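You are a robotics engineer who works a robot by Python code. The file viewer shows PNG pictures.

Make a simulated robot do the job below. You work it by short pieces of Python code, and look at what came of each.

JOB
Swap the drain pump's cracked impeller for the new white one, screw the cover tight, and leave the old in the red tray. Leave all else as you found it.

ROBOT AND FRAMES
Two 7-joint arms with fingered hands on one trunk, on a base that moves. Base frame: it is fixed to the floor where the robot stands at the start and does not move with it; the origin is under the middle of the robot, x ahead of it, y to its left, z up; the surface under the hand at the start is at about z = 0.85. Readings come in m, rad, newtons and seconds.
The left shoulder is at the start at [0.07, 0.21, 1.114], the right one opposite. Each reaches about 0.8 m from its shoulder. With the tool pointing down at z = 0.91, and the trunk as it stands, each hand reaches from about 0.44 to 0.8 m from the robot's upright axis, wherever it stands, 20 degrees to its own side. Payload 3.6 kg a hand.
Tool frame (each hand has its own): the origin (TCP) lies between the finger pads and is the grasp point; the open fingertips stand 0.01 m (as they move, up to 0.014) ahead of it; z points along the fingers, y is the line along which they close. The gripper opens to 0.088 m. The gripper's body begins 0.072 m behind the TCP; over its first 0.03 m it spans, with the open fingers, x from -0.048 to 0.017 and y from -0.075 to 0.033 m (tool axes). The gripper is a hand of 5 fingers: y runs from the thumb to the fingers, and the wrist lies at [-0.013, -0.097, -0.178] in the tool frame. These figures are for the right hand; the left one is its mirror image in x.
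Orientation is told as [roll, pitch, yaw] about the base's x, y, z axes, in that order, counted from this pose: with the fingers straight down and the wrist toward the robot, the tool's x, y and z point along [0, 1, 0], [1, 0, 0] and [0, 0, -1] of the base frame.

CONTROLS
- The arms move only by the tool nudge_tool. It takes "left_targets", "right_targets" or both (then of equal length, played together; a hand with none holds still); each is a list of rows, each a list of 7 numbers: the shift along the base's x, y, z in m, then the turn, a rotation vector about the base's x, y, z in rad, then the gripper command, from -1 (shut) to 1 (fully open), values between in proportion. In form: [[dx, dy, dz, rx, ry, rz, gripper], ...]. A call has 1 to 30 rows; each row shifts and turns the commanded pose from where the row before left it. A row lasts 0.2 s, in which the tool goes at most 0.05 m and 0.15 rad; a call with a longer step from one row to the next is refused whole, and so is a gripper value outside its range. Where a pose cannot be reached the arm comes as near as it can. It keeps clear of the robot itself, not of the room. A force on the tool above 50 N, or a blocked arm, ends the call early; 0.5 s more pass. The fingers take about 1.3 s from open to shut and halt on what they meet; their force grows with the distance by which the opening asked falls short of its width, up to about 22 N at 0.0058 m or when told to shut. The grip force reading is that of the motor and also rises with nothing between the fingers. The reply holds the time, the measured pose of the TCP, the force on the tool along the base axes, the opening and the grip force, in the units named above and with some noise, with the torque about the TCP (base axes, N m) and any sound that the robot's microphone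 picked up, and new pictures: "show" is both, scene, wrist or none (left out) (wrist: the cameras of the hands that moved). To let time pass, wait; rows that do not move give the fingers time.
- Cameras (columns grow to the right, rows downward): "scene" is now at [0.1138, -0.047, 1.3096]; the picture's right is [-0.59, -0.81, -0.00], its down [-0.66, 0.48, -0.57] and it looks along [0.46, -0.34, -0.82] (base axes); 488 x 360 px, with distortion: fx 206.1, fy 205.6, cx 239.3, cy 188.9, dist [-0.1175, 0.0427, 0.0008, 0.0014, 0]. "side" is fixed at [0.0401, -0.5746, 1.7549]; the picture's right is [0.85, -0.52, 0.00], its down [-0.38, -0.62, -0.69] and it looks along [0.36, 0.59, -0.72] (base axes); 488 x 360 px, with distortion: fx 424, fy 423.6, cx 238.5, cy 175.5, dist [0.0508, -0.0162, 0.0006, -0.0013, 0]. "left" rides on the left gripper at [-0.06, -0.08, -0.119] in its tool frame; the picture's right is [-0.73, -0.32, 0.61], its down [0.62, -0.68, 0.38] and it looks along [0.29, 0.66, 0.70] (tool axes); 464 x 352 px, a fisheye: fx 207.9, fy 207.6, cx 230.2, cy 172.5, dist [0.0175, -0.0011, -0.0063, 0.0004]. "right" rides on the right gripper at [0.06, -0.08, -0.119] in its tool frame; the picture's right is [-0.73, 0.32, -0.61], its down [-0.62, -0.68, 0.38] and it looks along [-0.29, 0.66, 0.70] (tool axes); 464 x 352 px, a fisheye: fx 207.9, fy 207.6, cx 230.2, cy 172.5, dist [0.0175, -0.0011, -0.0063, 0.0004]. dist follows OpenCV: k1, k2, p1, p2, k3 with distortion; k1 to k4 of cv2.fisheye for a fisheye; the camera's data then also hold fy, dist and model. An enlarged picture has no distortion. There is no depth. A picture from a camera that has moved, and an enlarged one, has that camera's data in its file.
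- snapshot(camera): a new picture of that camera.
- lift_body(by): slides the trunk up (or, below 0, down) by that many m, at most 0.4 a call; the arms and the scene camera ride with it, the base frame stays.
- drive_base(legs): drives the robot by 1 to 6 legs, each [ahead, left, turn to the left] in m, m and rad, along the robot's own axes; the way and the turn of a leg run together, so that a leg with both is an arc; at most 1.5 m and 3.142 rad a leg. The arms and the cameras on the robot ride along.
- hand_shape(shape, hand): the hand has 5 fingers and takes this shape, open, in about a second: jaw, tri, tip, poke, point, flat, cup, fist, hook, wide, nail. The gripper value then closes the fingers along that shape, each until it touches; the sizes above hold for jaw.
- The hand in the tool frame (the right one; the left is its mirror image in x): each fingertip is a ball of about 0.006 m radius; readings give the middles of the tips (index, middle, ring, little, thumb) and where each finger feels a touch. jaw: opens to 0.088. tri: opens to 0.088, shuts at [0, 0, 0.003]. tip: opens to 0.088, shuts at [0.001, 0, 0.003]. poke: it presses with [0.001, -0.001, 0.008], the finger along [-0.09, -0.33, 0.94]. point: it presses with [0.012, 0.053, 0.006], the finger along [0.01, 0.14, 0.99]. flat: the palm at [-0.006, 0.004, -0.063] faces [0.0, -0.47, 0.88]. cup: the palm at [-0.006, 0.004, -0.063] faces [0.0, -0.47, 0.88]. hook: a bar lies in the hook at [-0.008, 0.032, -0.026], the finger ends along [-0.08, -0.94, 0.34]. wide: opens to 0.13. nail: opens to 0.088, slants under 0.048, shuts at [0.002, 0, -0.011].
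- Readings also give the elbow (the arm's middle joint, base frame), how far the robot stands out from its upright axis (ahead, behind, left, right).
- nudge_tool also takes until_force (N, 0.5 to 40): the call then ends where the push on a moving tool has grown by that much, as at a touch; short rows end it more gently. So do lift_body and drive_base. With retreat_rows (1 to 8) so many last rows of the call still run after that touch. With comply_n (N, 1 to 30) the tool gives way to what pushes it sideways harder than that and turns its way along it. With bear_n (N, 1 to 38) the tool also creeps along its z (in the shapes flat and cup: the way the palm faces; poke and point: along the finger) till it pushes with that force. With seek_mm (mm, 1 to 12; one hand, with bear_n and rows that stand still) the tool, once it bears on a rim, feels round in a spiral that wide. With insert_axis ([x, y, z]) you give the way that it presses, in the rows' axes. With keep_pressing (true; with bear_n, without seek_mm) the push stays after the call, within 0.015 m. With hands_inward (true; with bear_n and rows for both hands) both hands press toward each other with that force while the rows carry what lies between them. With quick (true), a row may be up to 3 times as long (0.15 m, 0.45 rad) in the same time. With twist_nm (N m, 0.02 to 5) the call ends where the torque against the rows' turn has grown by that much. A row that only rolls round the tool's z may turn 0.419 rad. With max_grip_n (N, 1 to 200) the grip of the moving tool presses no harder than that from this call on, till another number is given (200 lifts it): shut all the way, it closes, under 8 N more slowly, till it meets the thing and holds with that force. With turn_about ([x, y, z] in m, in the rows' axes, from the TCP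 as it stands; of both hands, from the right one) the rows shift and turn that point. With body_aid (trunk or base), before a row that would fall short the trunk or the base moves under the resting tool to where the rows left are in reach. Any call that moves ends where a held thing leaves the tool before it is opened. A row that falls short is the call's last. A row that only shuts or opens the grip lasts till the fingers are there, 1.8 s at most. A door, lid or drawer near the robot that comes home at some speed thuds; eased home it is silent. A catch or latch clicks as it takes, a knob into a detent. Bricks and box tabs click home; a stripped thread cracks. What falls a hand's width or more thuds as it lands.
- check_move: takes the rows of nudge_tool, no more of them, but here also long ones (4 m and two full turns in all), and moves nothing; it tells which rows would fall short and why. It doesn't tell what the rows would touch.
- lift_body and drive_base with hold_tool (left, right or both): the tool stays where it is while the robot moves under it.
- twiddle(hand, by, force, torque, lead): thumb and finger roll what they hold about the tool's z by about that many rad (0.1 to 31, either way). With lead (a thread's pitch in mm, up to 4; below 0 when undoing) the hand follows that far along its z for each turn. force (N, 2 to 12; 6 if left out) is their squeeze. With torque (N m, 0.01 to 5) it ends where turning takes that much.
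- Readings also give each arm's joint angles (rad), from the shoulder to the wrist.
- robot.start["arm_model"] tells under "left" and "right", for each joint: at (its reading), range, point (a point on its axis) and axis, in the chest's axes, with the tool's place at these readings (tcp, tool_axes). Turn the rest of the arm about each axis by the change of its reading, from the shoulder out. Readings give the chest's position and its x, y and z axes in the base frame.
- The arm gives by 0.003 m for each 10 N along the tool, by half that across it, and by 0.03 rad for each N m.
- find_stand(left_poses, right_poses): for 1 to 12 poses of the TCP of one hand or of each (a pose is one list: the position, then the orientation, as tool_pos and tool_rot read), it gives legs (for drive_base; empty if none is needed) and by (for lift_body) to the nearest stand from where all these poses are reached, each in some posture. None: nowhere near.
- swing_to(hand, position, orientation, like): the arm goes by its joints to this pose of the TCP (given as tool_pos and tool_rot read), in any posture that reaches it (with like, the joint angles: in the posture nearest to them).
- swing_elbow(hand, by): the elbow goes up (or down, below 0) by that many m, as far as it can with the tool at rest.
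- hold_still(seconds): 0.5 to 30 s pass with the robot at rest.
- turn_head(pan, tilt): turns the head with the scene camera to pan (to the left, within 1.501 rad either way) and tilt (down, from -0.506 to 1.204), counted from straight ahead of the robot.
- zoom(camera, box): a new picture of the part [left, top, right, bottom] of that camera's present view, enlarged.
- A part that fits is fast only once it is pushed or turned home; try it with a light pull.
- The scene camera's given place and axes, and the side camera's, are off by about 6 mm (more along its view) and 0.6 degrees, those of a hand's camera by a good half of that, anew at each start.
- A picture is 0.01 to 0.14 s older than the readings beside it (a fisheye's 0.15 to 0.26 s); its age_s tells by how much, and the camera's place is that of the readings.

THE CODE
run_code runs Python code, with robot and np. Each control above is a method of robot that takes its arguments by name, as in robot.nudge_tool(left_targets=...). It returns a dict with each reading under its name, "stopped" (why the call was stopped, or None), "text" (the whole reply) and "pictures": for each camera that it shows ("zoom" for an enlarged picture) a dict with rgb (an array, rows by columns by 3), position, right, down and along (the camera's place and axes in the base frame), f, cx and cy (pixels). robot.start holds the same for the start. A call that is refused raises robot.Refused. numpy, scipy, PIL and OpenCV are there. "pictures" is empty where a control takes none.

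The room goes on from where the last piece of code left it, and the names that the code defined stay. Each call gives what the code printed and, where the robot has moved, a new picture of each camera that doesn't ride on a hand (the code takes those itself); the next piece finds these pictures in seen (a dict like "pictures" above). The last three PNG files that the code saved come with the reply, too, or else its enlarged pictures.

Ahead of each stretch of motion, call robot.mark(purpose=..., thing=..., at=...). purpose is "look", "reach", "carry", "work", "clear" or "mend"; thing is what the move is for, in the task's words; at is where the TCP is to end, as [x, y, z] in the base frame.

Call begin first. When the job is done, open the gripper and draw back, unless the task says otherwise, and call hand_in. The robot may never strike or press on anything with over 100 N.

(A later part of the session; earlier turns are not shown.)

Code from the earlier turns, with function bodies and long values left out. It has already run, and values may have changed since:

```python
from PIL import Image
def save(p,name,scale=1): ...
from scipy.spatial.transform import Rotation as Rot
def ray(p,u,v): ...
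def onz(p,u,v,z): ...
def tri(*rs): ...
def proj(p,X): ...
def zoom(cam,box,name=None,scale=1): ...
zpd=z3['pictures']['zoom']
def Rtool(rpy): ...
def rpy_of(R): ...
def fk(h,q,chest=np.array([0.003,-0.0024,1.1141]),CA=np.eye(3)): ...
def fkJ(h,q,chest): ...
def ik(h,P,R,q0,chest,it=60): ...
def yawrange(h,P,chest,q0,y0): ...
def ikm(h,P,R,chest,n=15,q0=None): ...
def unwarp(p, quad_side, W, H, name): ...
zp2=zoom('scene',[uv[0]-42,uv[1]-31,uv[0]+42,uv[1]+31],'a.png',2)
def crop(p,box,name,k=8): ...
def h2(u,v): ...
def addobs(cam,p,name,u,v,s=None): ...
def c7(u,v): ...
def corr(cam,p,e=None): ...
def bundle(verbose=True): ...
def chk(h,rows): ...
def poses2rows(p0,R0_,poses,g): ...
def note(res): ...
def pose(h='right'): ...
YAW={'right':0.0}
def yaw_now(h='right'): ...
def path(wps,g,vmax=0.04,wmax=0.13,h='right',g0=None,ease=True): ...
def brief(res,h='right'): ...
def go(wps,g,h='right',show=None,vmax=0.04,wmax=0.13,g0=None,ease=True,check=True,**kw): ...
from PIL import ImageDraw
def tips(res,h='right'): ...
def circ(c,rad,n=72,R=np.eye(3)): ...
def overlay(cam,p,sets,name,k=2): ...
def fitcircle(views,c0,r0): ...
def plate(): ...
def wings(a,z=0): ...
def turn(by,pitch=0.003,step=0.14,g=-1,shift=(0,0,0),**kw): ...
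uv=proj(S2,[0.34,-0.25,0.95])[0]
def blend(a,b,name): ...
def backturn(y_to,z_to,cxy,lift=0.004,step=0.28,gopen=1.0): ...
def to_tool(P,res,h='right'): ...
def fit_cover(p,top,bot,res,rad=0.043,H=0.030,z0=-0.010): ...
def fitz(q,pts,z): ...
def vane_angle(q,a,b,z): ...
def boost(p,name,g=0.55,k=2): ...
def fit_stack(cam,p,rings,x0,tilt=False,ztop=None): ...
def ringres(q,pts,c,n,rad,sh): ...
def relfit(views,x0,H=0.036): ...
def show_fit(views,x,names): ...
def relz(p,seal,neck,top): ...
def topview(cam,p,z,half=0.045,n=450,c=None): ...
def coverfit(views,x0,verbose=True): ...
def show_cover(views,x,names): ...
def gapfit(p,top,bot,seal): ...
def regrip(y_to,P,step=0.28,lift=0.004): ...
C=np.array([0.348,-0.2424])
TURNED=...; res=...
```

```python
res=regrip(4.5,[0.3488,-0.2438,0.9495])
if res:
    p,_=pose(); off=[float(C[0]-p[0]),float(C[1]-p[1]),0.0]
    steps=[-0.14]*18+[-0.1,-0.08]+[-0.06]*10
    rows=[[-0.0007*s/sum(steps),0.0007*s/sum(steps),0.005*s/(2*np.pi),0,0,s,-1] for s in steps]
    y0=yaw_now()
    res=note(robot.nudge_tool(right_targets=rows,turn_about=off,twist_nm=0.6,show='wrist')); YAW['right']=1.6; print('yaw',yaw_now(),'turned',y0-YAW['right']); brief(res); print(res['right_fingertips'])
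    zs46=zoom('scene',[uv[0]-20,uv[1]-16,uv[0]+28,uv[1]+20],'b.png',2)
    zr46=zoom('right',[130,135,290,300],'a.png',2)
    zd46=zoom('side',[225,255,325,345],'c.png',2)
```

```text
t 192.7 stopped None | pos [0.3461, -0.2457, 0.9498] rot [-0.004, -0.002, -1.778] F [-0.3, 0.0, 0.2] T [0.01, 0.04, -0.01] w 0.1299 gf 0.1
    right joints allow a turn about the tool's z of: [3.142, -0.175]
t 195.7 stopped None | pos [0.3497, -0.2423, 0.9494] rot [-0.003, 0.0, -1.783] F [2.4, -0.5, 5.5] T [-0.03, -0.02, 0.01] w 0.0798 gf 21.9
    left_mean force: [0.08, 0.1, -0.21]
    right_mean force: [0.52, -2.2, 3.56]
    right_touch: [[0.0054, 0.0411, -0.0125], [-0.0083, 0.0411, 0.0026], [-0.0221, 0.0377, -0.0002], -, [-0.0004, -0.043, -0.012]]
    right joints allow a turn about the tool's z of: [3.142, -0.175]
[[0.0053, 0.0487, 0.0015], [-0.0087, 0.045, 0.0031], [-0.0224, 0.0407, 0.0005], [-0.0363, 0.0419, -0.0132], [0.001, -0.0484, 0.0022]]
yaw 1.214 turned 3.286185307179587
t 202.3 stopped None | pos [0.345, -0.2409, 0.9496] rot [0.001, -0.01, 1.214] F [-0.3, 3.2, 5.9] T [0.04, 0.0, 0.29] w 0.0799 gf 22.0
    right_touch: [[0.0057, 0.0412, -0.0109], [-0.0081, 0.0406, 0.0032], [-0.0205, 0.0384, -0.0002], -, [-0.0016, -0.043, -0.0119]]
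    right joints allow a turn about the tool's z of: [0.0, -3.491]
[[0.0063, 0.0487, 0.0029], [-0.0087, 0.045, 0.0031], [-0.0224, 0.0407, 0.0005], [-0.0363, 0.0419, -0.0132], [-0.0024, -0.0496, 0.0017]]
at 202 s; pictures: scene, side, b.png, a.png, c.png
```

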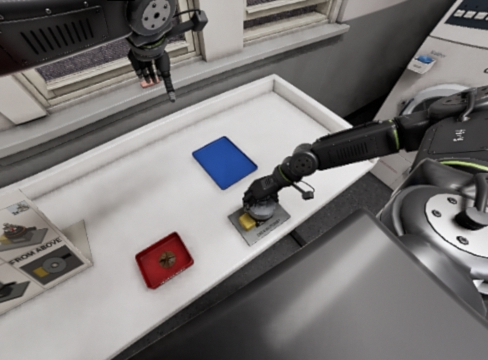

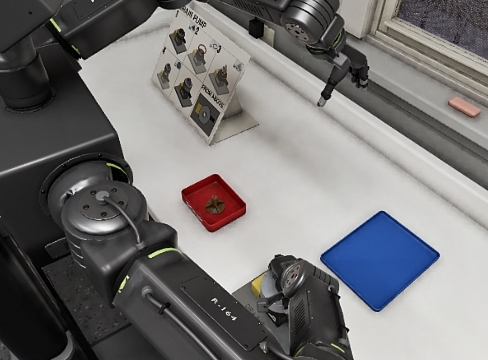

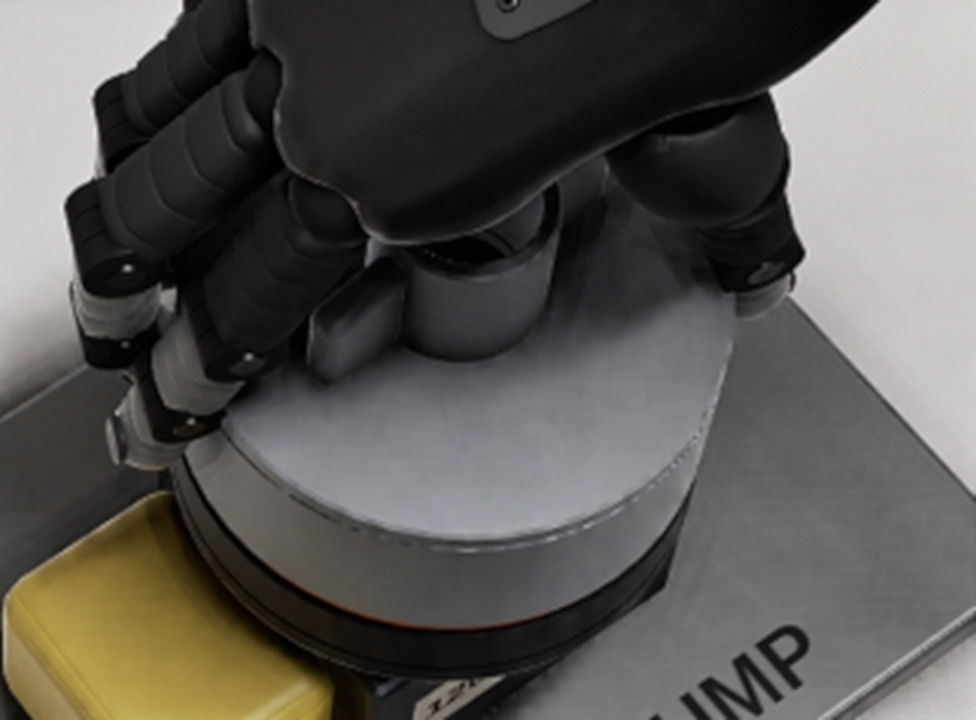

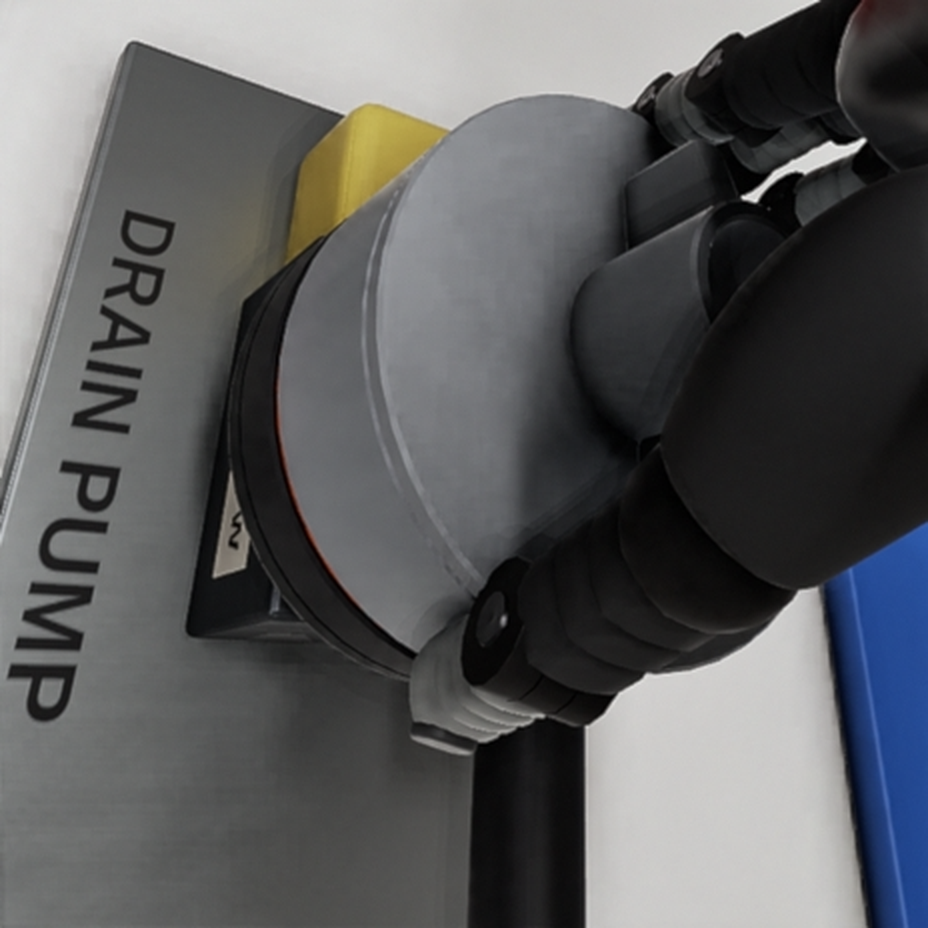

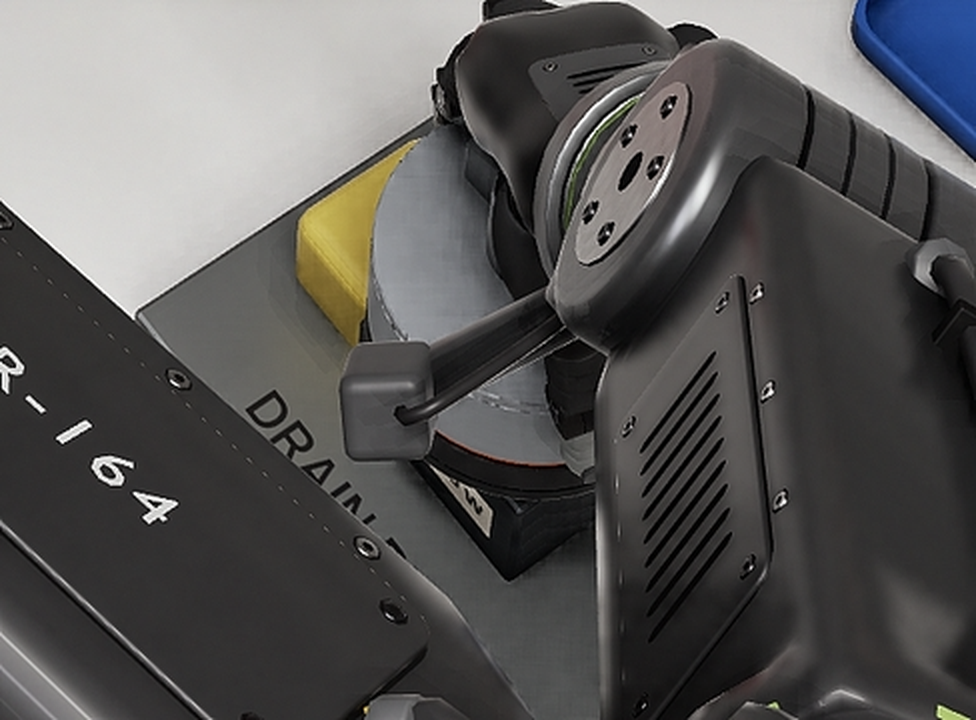

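```python
def wingang(p,tip,z=0.979):
    d=onz(corr('right',p),*h2(*tip),z)
    return d
p,_=pose(); off=[float(0.3468-p[0]),float(-0.2422-p[1]),0.0]
y0=yaw_now()
res=note(robot.nudge_tool(right_targets=[[0,0,0,0,0,-0.02,-1]]*14,turn_about=off,twist_nm=0.55,show='wrist')); print('yaw',yaw_now(),'turned',y0-YAW['right']); brief(res); print(res['right_fingertips'])
zs47=zoom('scene',[uv[0]-20,uv[1]-16,uv[0]+28,uv[1]+20],'b.png',2)
zr47=zoom('right',[130,135,290,300],'a.png',2)
blend(zs46,zs47,'c.png')
```

```text
yaw 1.052 turned 0.16199999999999992
t 206.5 stopped stopped in row 11 (right hand): the torque grew by the amount asked; the commanded pose is now the measured one | pos [0.3442, -0.2381, 0.9501] rot [0.001, -0.011, 1.052] F [-0.9, 0.8, 4.0] T [0.08, -0.02, 0.65] w 0.0789 gf 21.9
    right_touch: [[0.0045, 0.0396, -0.0113], [-0.009, 0.0411, 0.0034], [-0.0218, 0.037, 0.0009], -, [0.0003, -0.0429, -0.0104]]
    right joints allow a turn about the tool's z of: [0.0, 0.0]
    stopped in row 11 (right hand): the torque grew by the amount asked; the commanded pose is now the measured one
[[0.0056, 0.0479, 0.0033], [-0.0103, 0.0446, 0.0039], [-0.0249, 0.0411, 0.0007], [-0.0363, 0.0419, -0.0132], [0.0014, -0.0489, 0.0012]]
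at 206 s; pictures: scene, side, b.png, a.png, c.png
```

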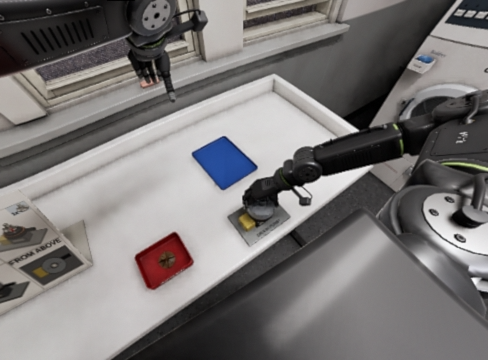

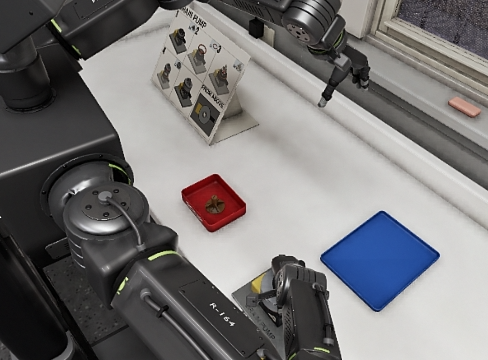

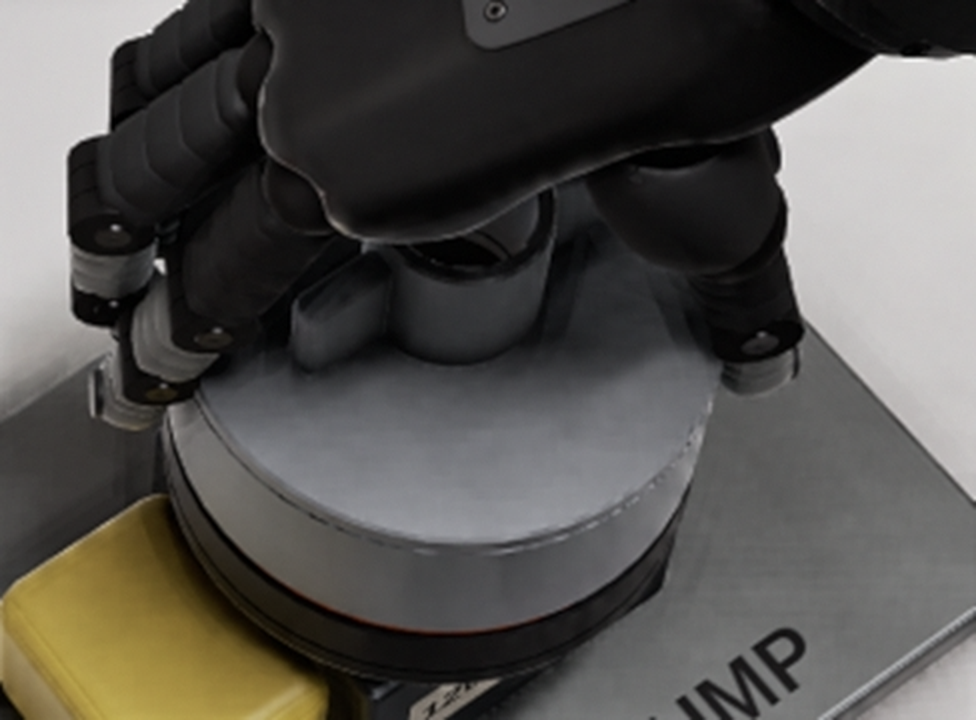

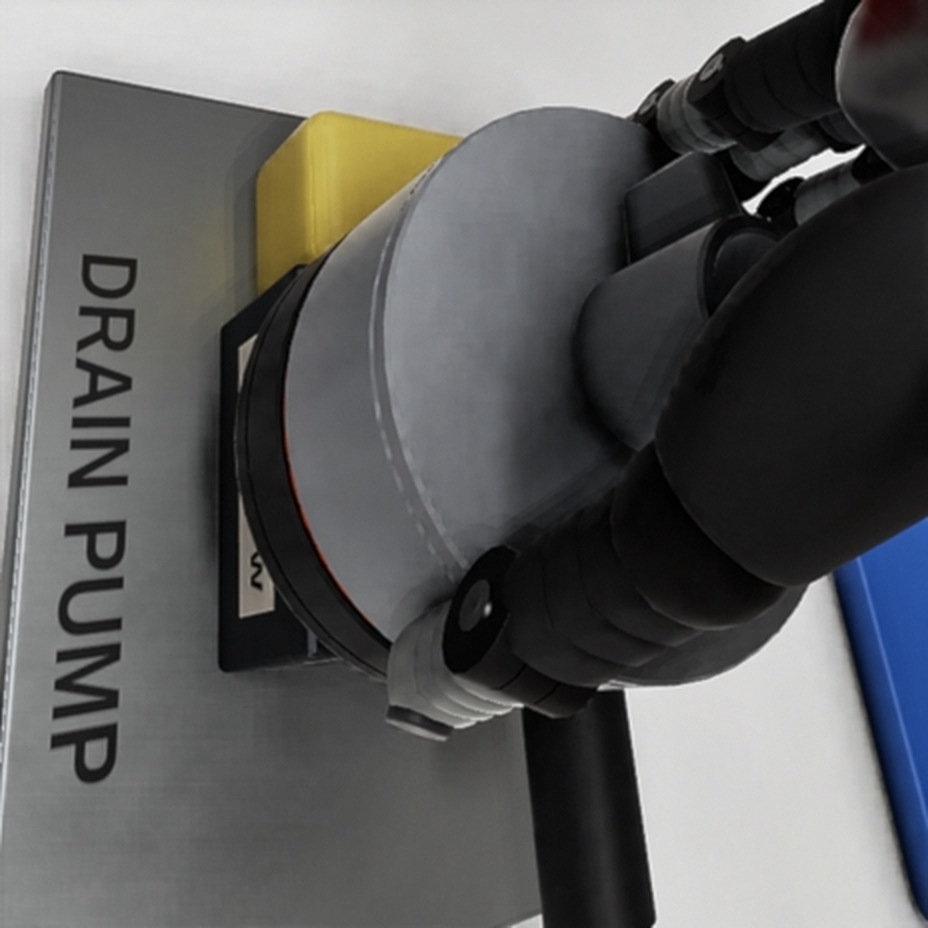

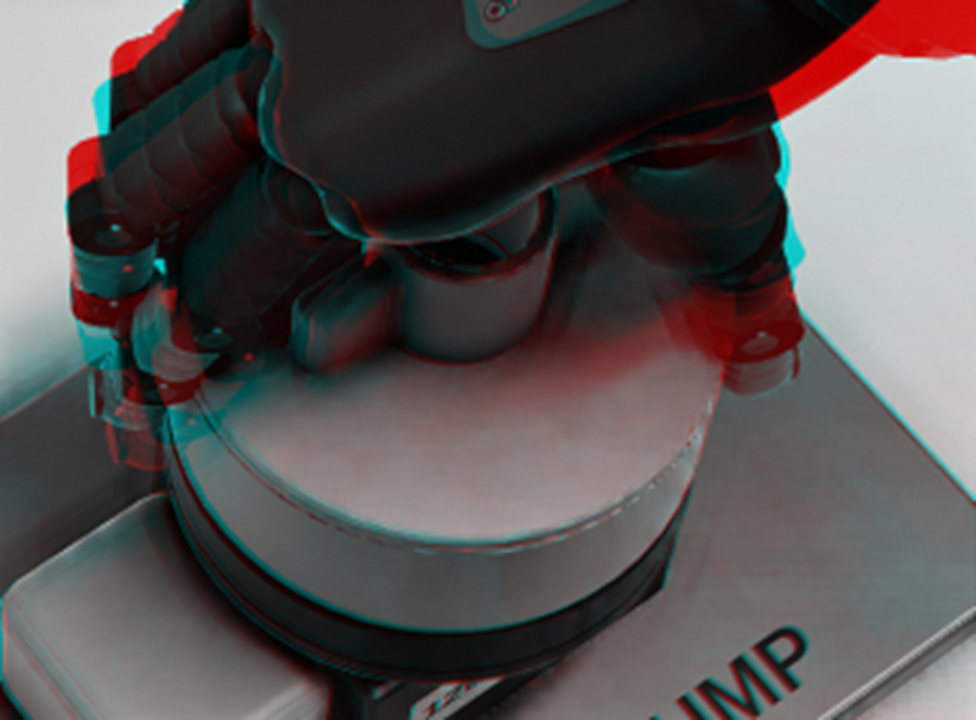

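```python
ims=[]
for cam,p in (('scene',zp2),('scene',zs46),('scene',zs47)):
    im=Image.fromarray(topview(cam,p,0.9605,half=0.05,n=480)); d=ImageDraw.Draw(im)
    for a,col in ((94.4,'lime'),(84.4,'red')):
        dx,dy=np.cos(np.radians(a)),np.sin(np.radians(a))
        for t in np.linspace(-0.04,0.04,41): d.point([240-t*dy*4800,240-t*dx*4800],fill=col)
    ims.append(np.asarray(im))
save({'rgb':np.hstack(ims)},'a.png')
zd47=zoom('side',[225,255,325,345]); blend(zpd,zd47,'b.png')
```

```text
at 206 s; pictures: a.png, b.png
```

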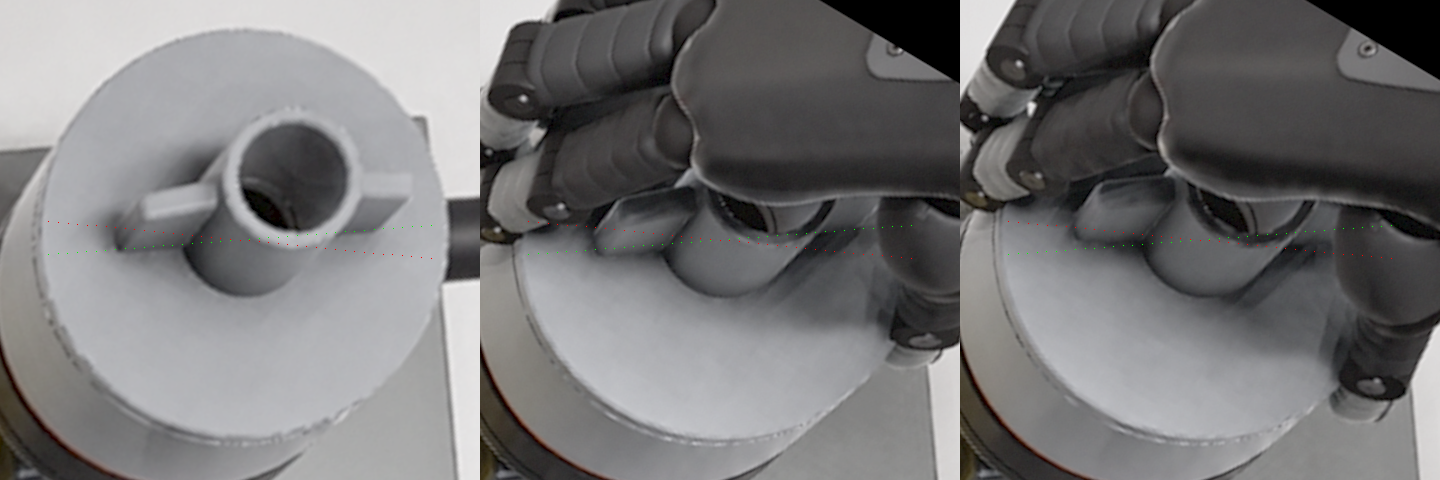

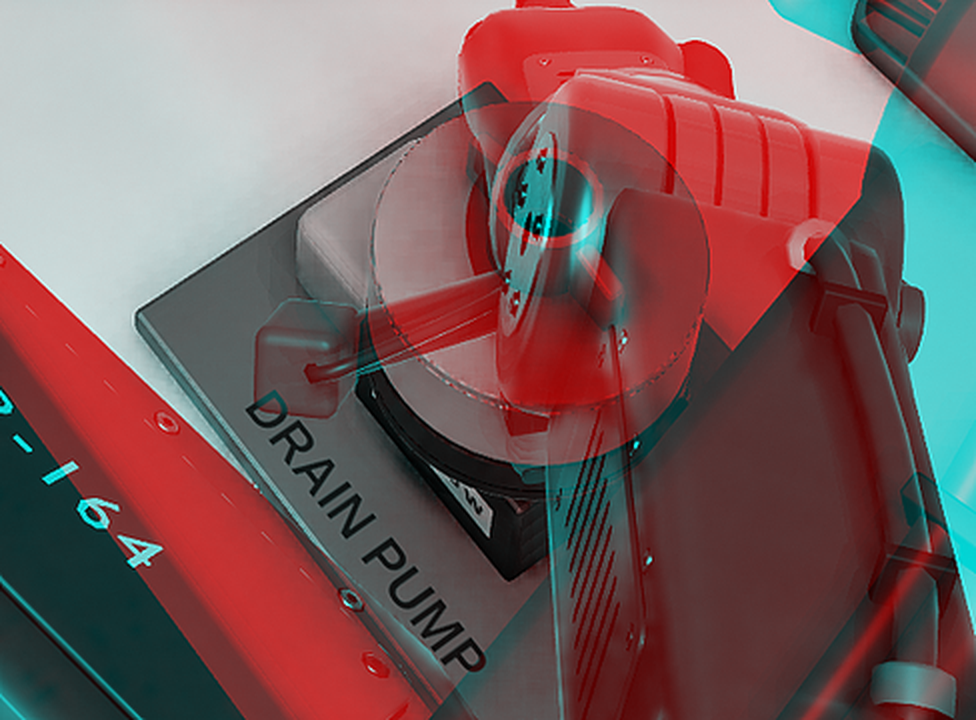

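```python
robot.mark(purpose='clear',thing='drain pump cover',at=[0.45,-0.43,1.1])
res=note(robot.nudge_tool(right_targets=[[0,0,0.002,0,0,0,1]])); brief(res)
res=go([[0.347,-0.241,1.0,1.05],[0.375,-0.29,1.06,0.95],[0.45,-0.45,1.1,0.6]],1,vmax=0.035,show='wrist')
zsF=zoom('scene',[uv[0]-42,uv[1]-31,uv[0]+42,uv[1]+31],'a.png',2)
zsG=zoom('scene',[120,120,310,300],'b.png',2)
zdF=zoom('side',[140,0,330,240],'c.png',2)
```

```text
t 207.2 stopped None | pos [0.3444, -0.2401, 0.9498] rot [0.004, -0.008, 1.04] F [-0.5, 2.8, -0.6] T [-0.07, 0.03, 0.11] w 0.0819 gf 0.0
    right_touch: [[0.0051, 0.0402, -0.0097], -, -, -, [0.001, -0.0434, -0.0105]]
    right joints allow a turn about the tool's z of: [0.0, 0.0]
t 210.0 stopped None | pos [0.4495, -0.45, 1.1006] rot [0.0, 0.002, 0.593] F [0.3, 0.3, 0.0] T [0.03, 0.0, 0.02] w 0.129 gf 0.0
    right joints allow a turn about the tool's z of: [1.396, -0.873]
at 210 s; pictures: scene, side, a.png, b.png, c.png
```

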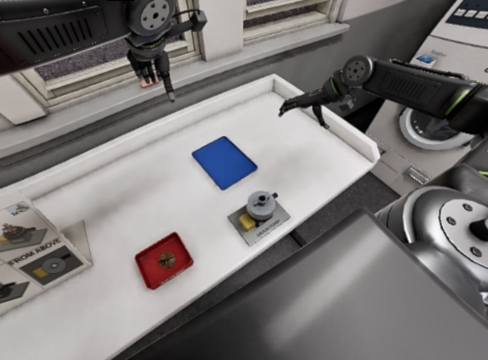

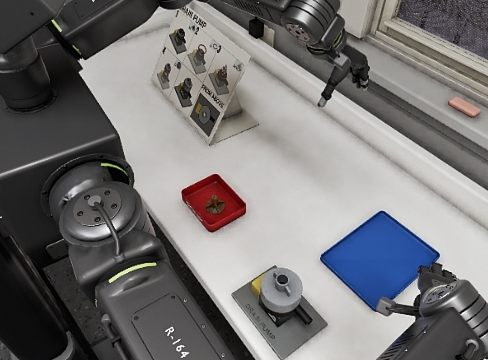

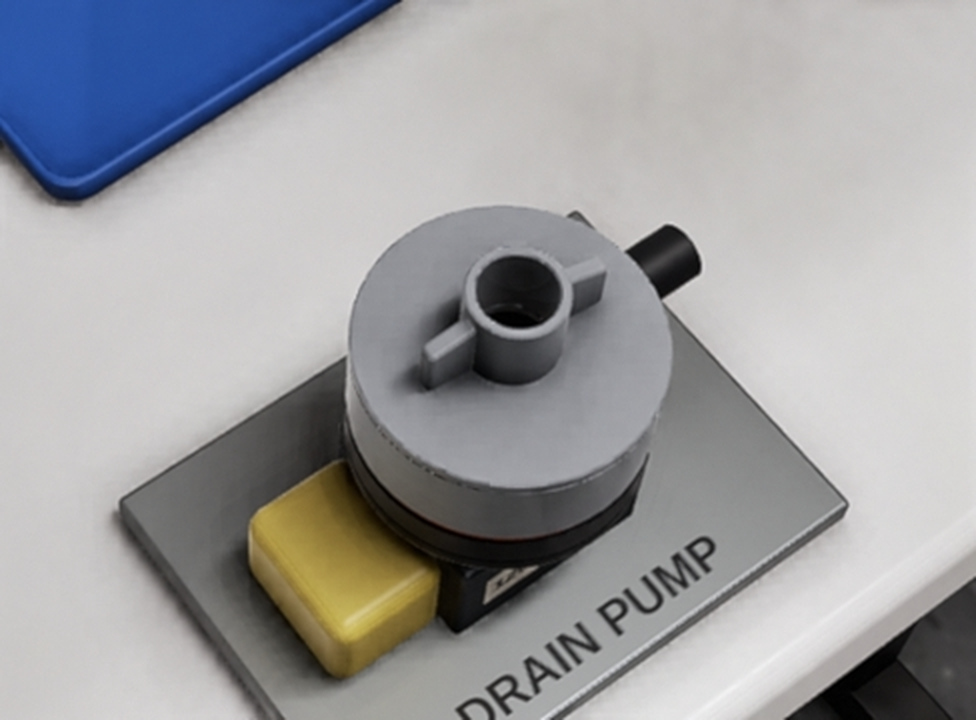

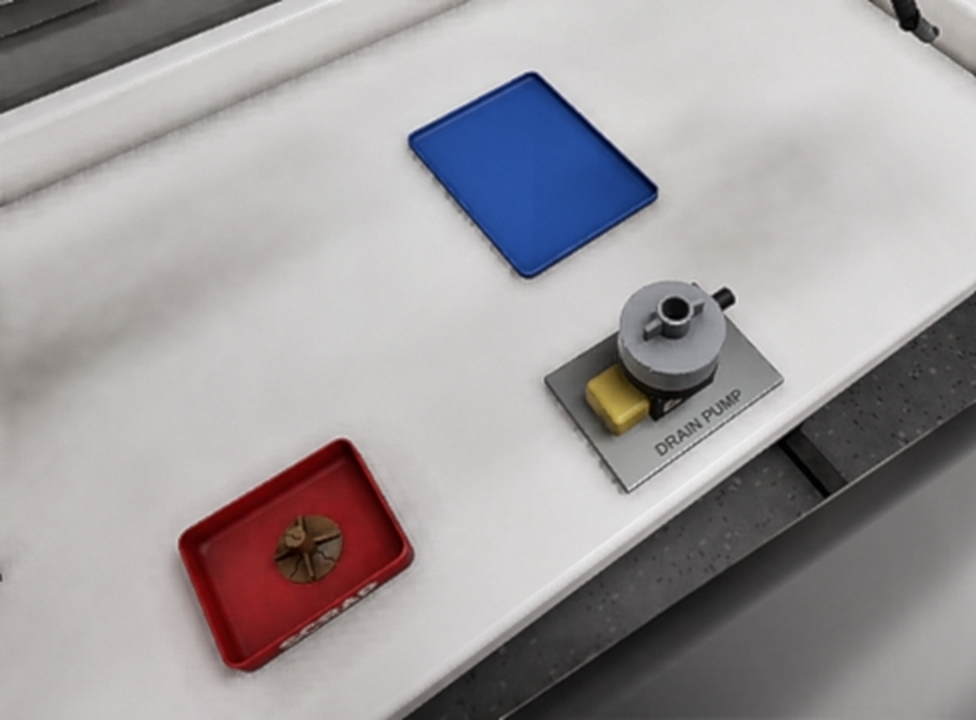

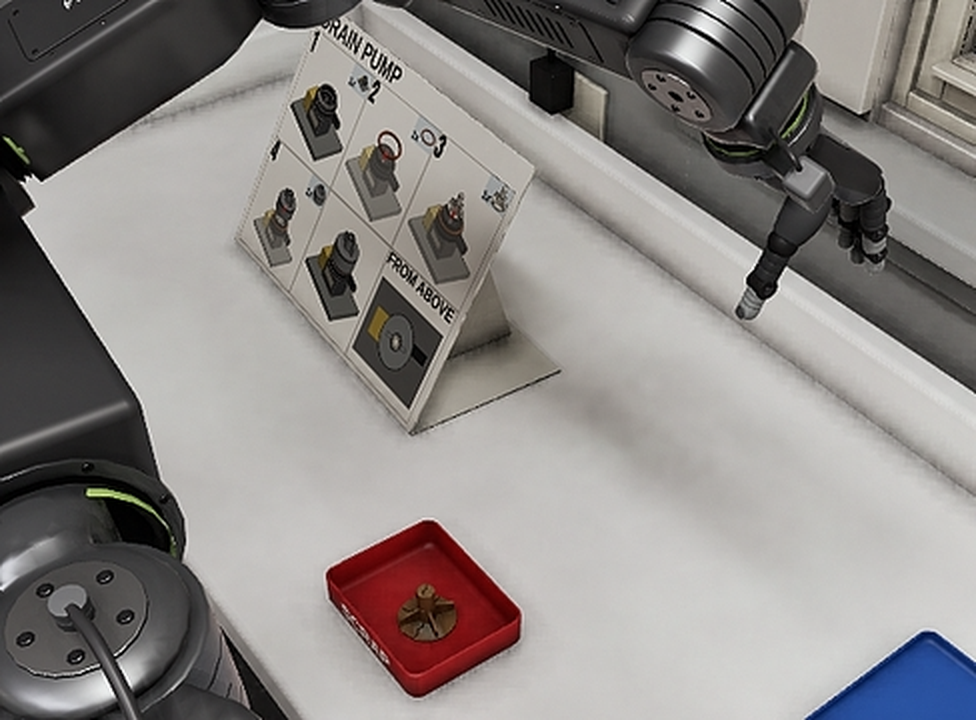

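```python
zdE=zoom('side',[225,255,325,345],'a.png',2); blend(zpd,zdE,'b.png')
print('wing',vane_angle(corr('scene',zsF),(427,350),(603,260),0.979)%180,'start',vane_angle(corr('scene',zp2),(432,347),(598,245),0.979)%180)
```

```text
wing 88.9839671712191 start 93.62929909833481
at 210 s; pictures: a.png, b.png
```

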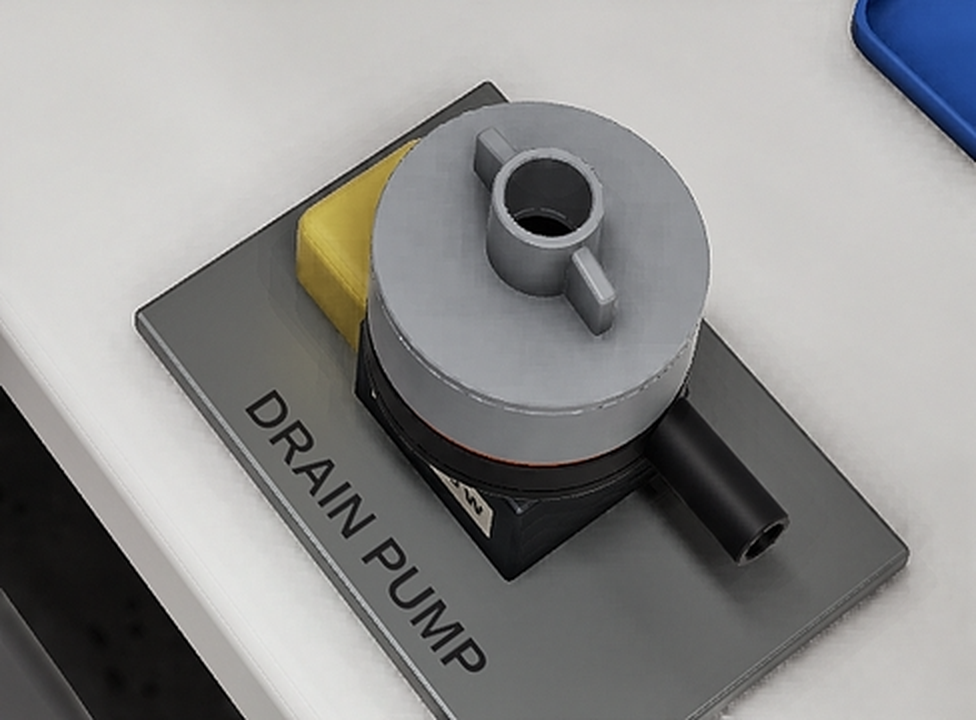

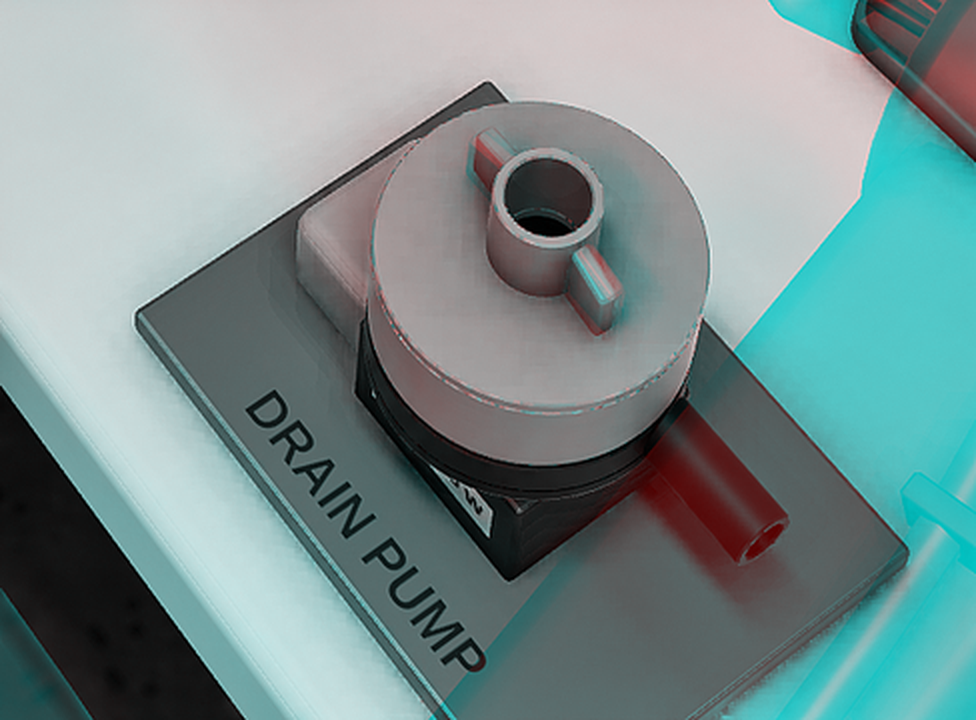

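Request:
hand_in()

```text
Handed in.
```

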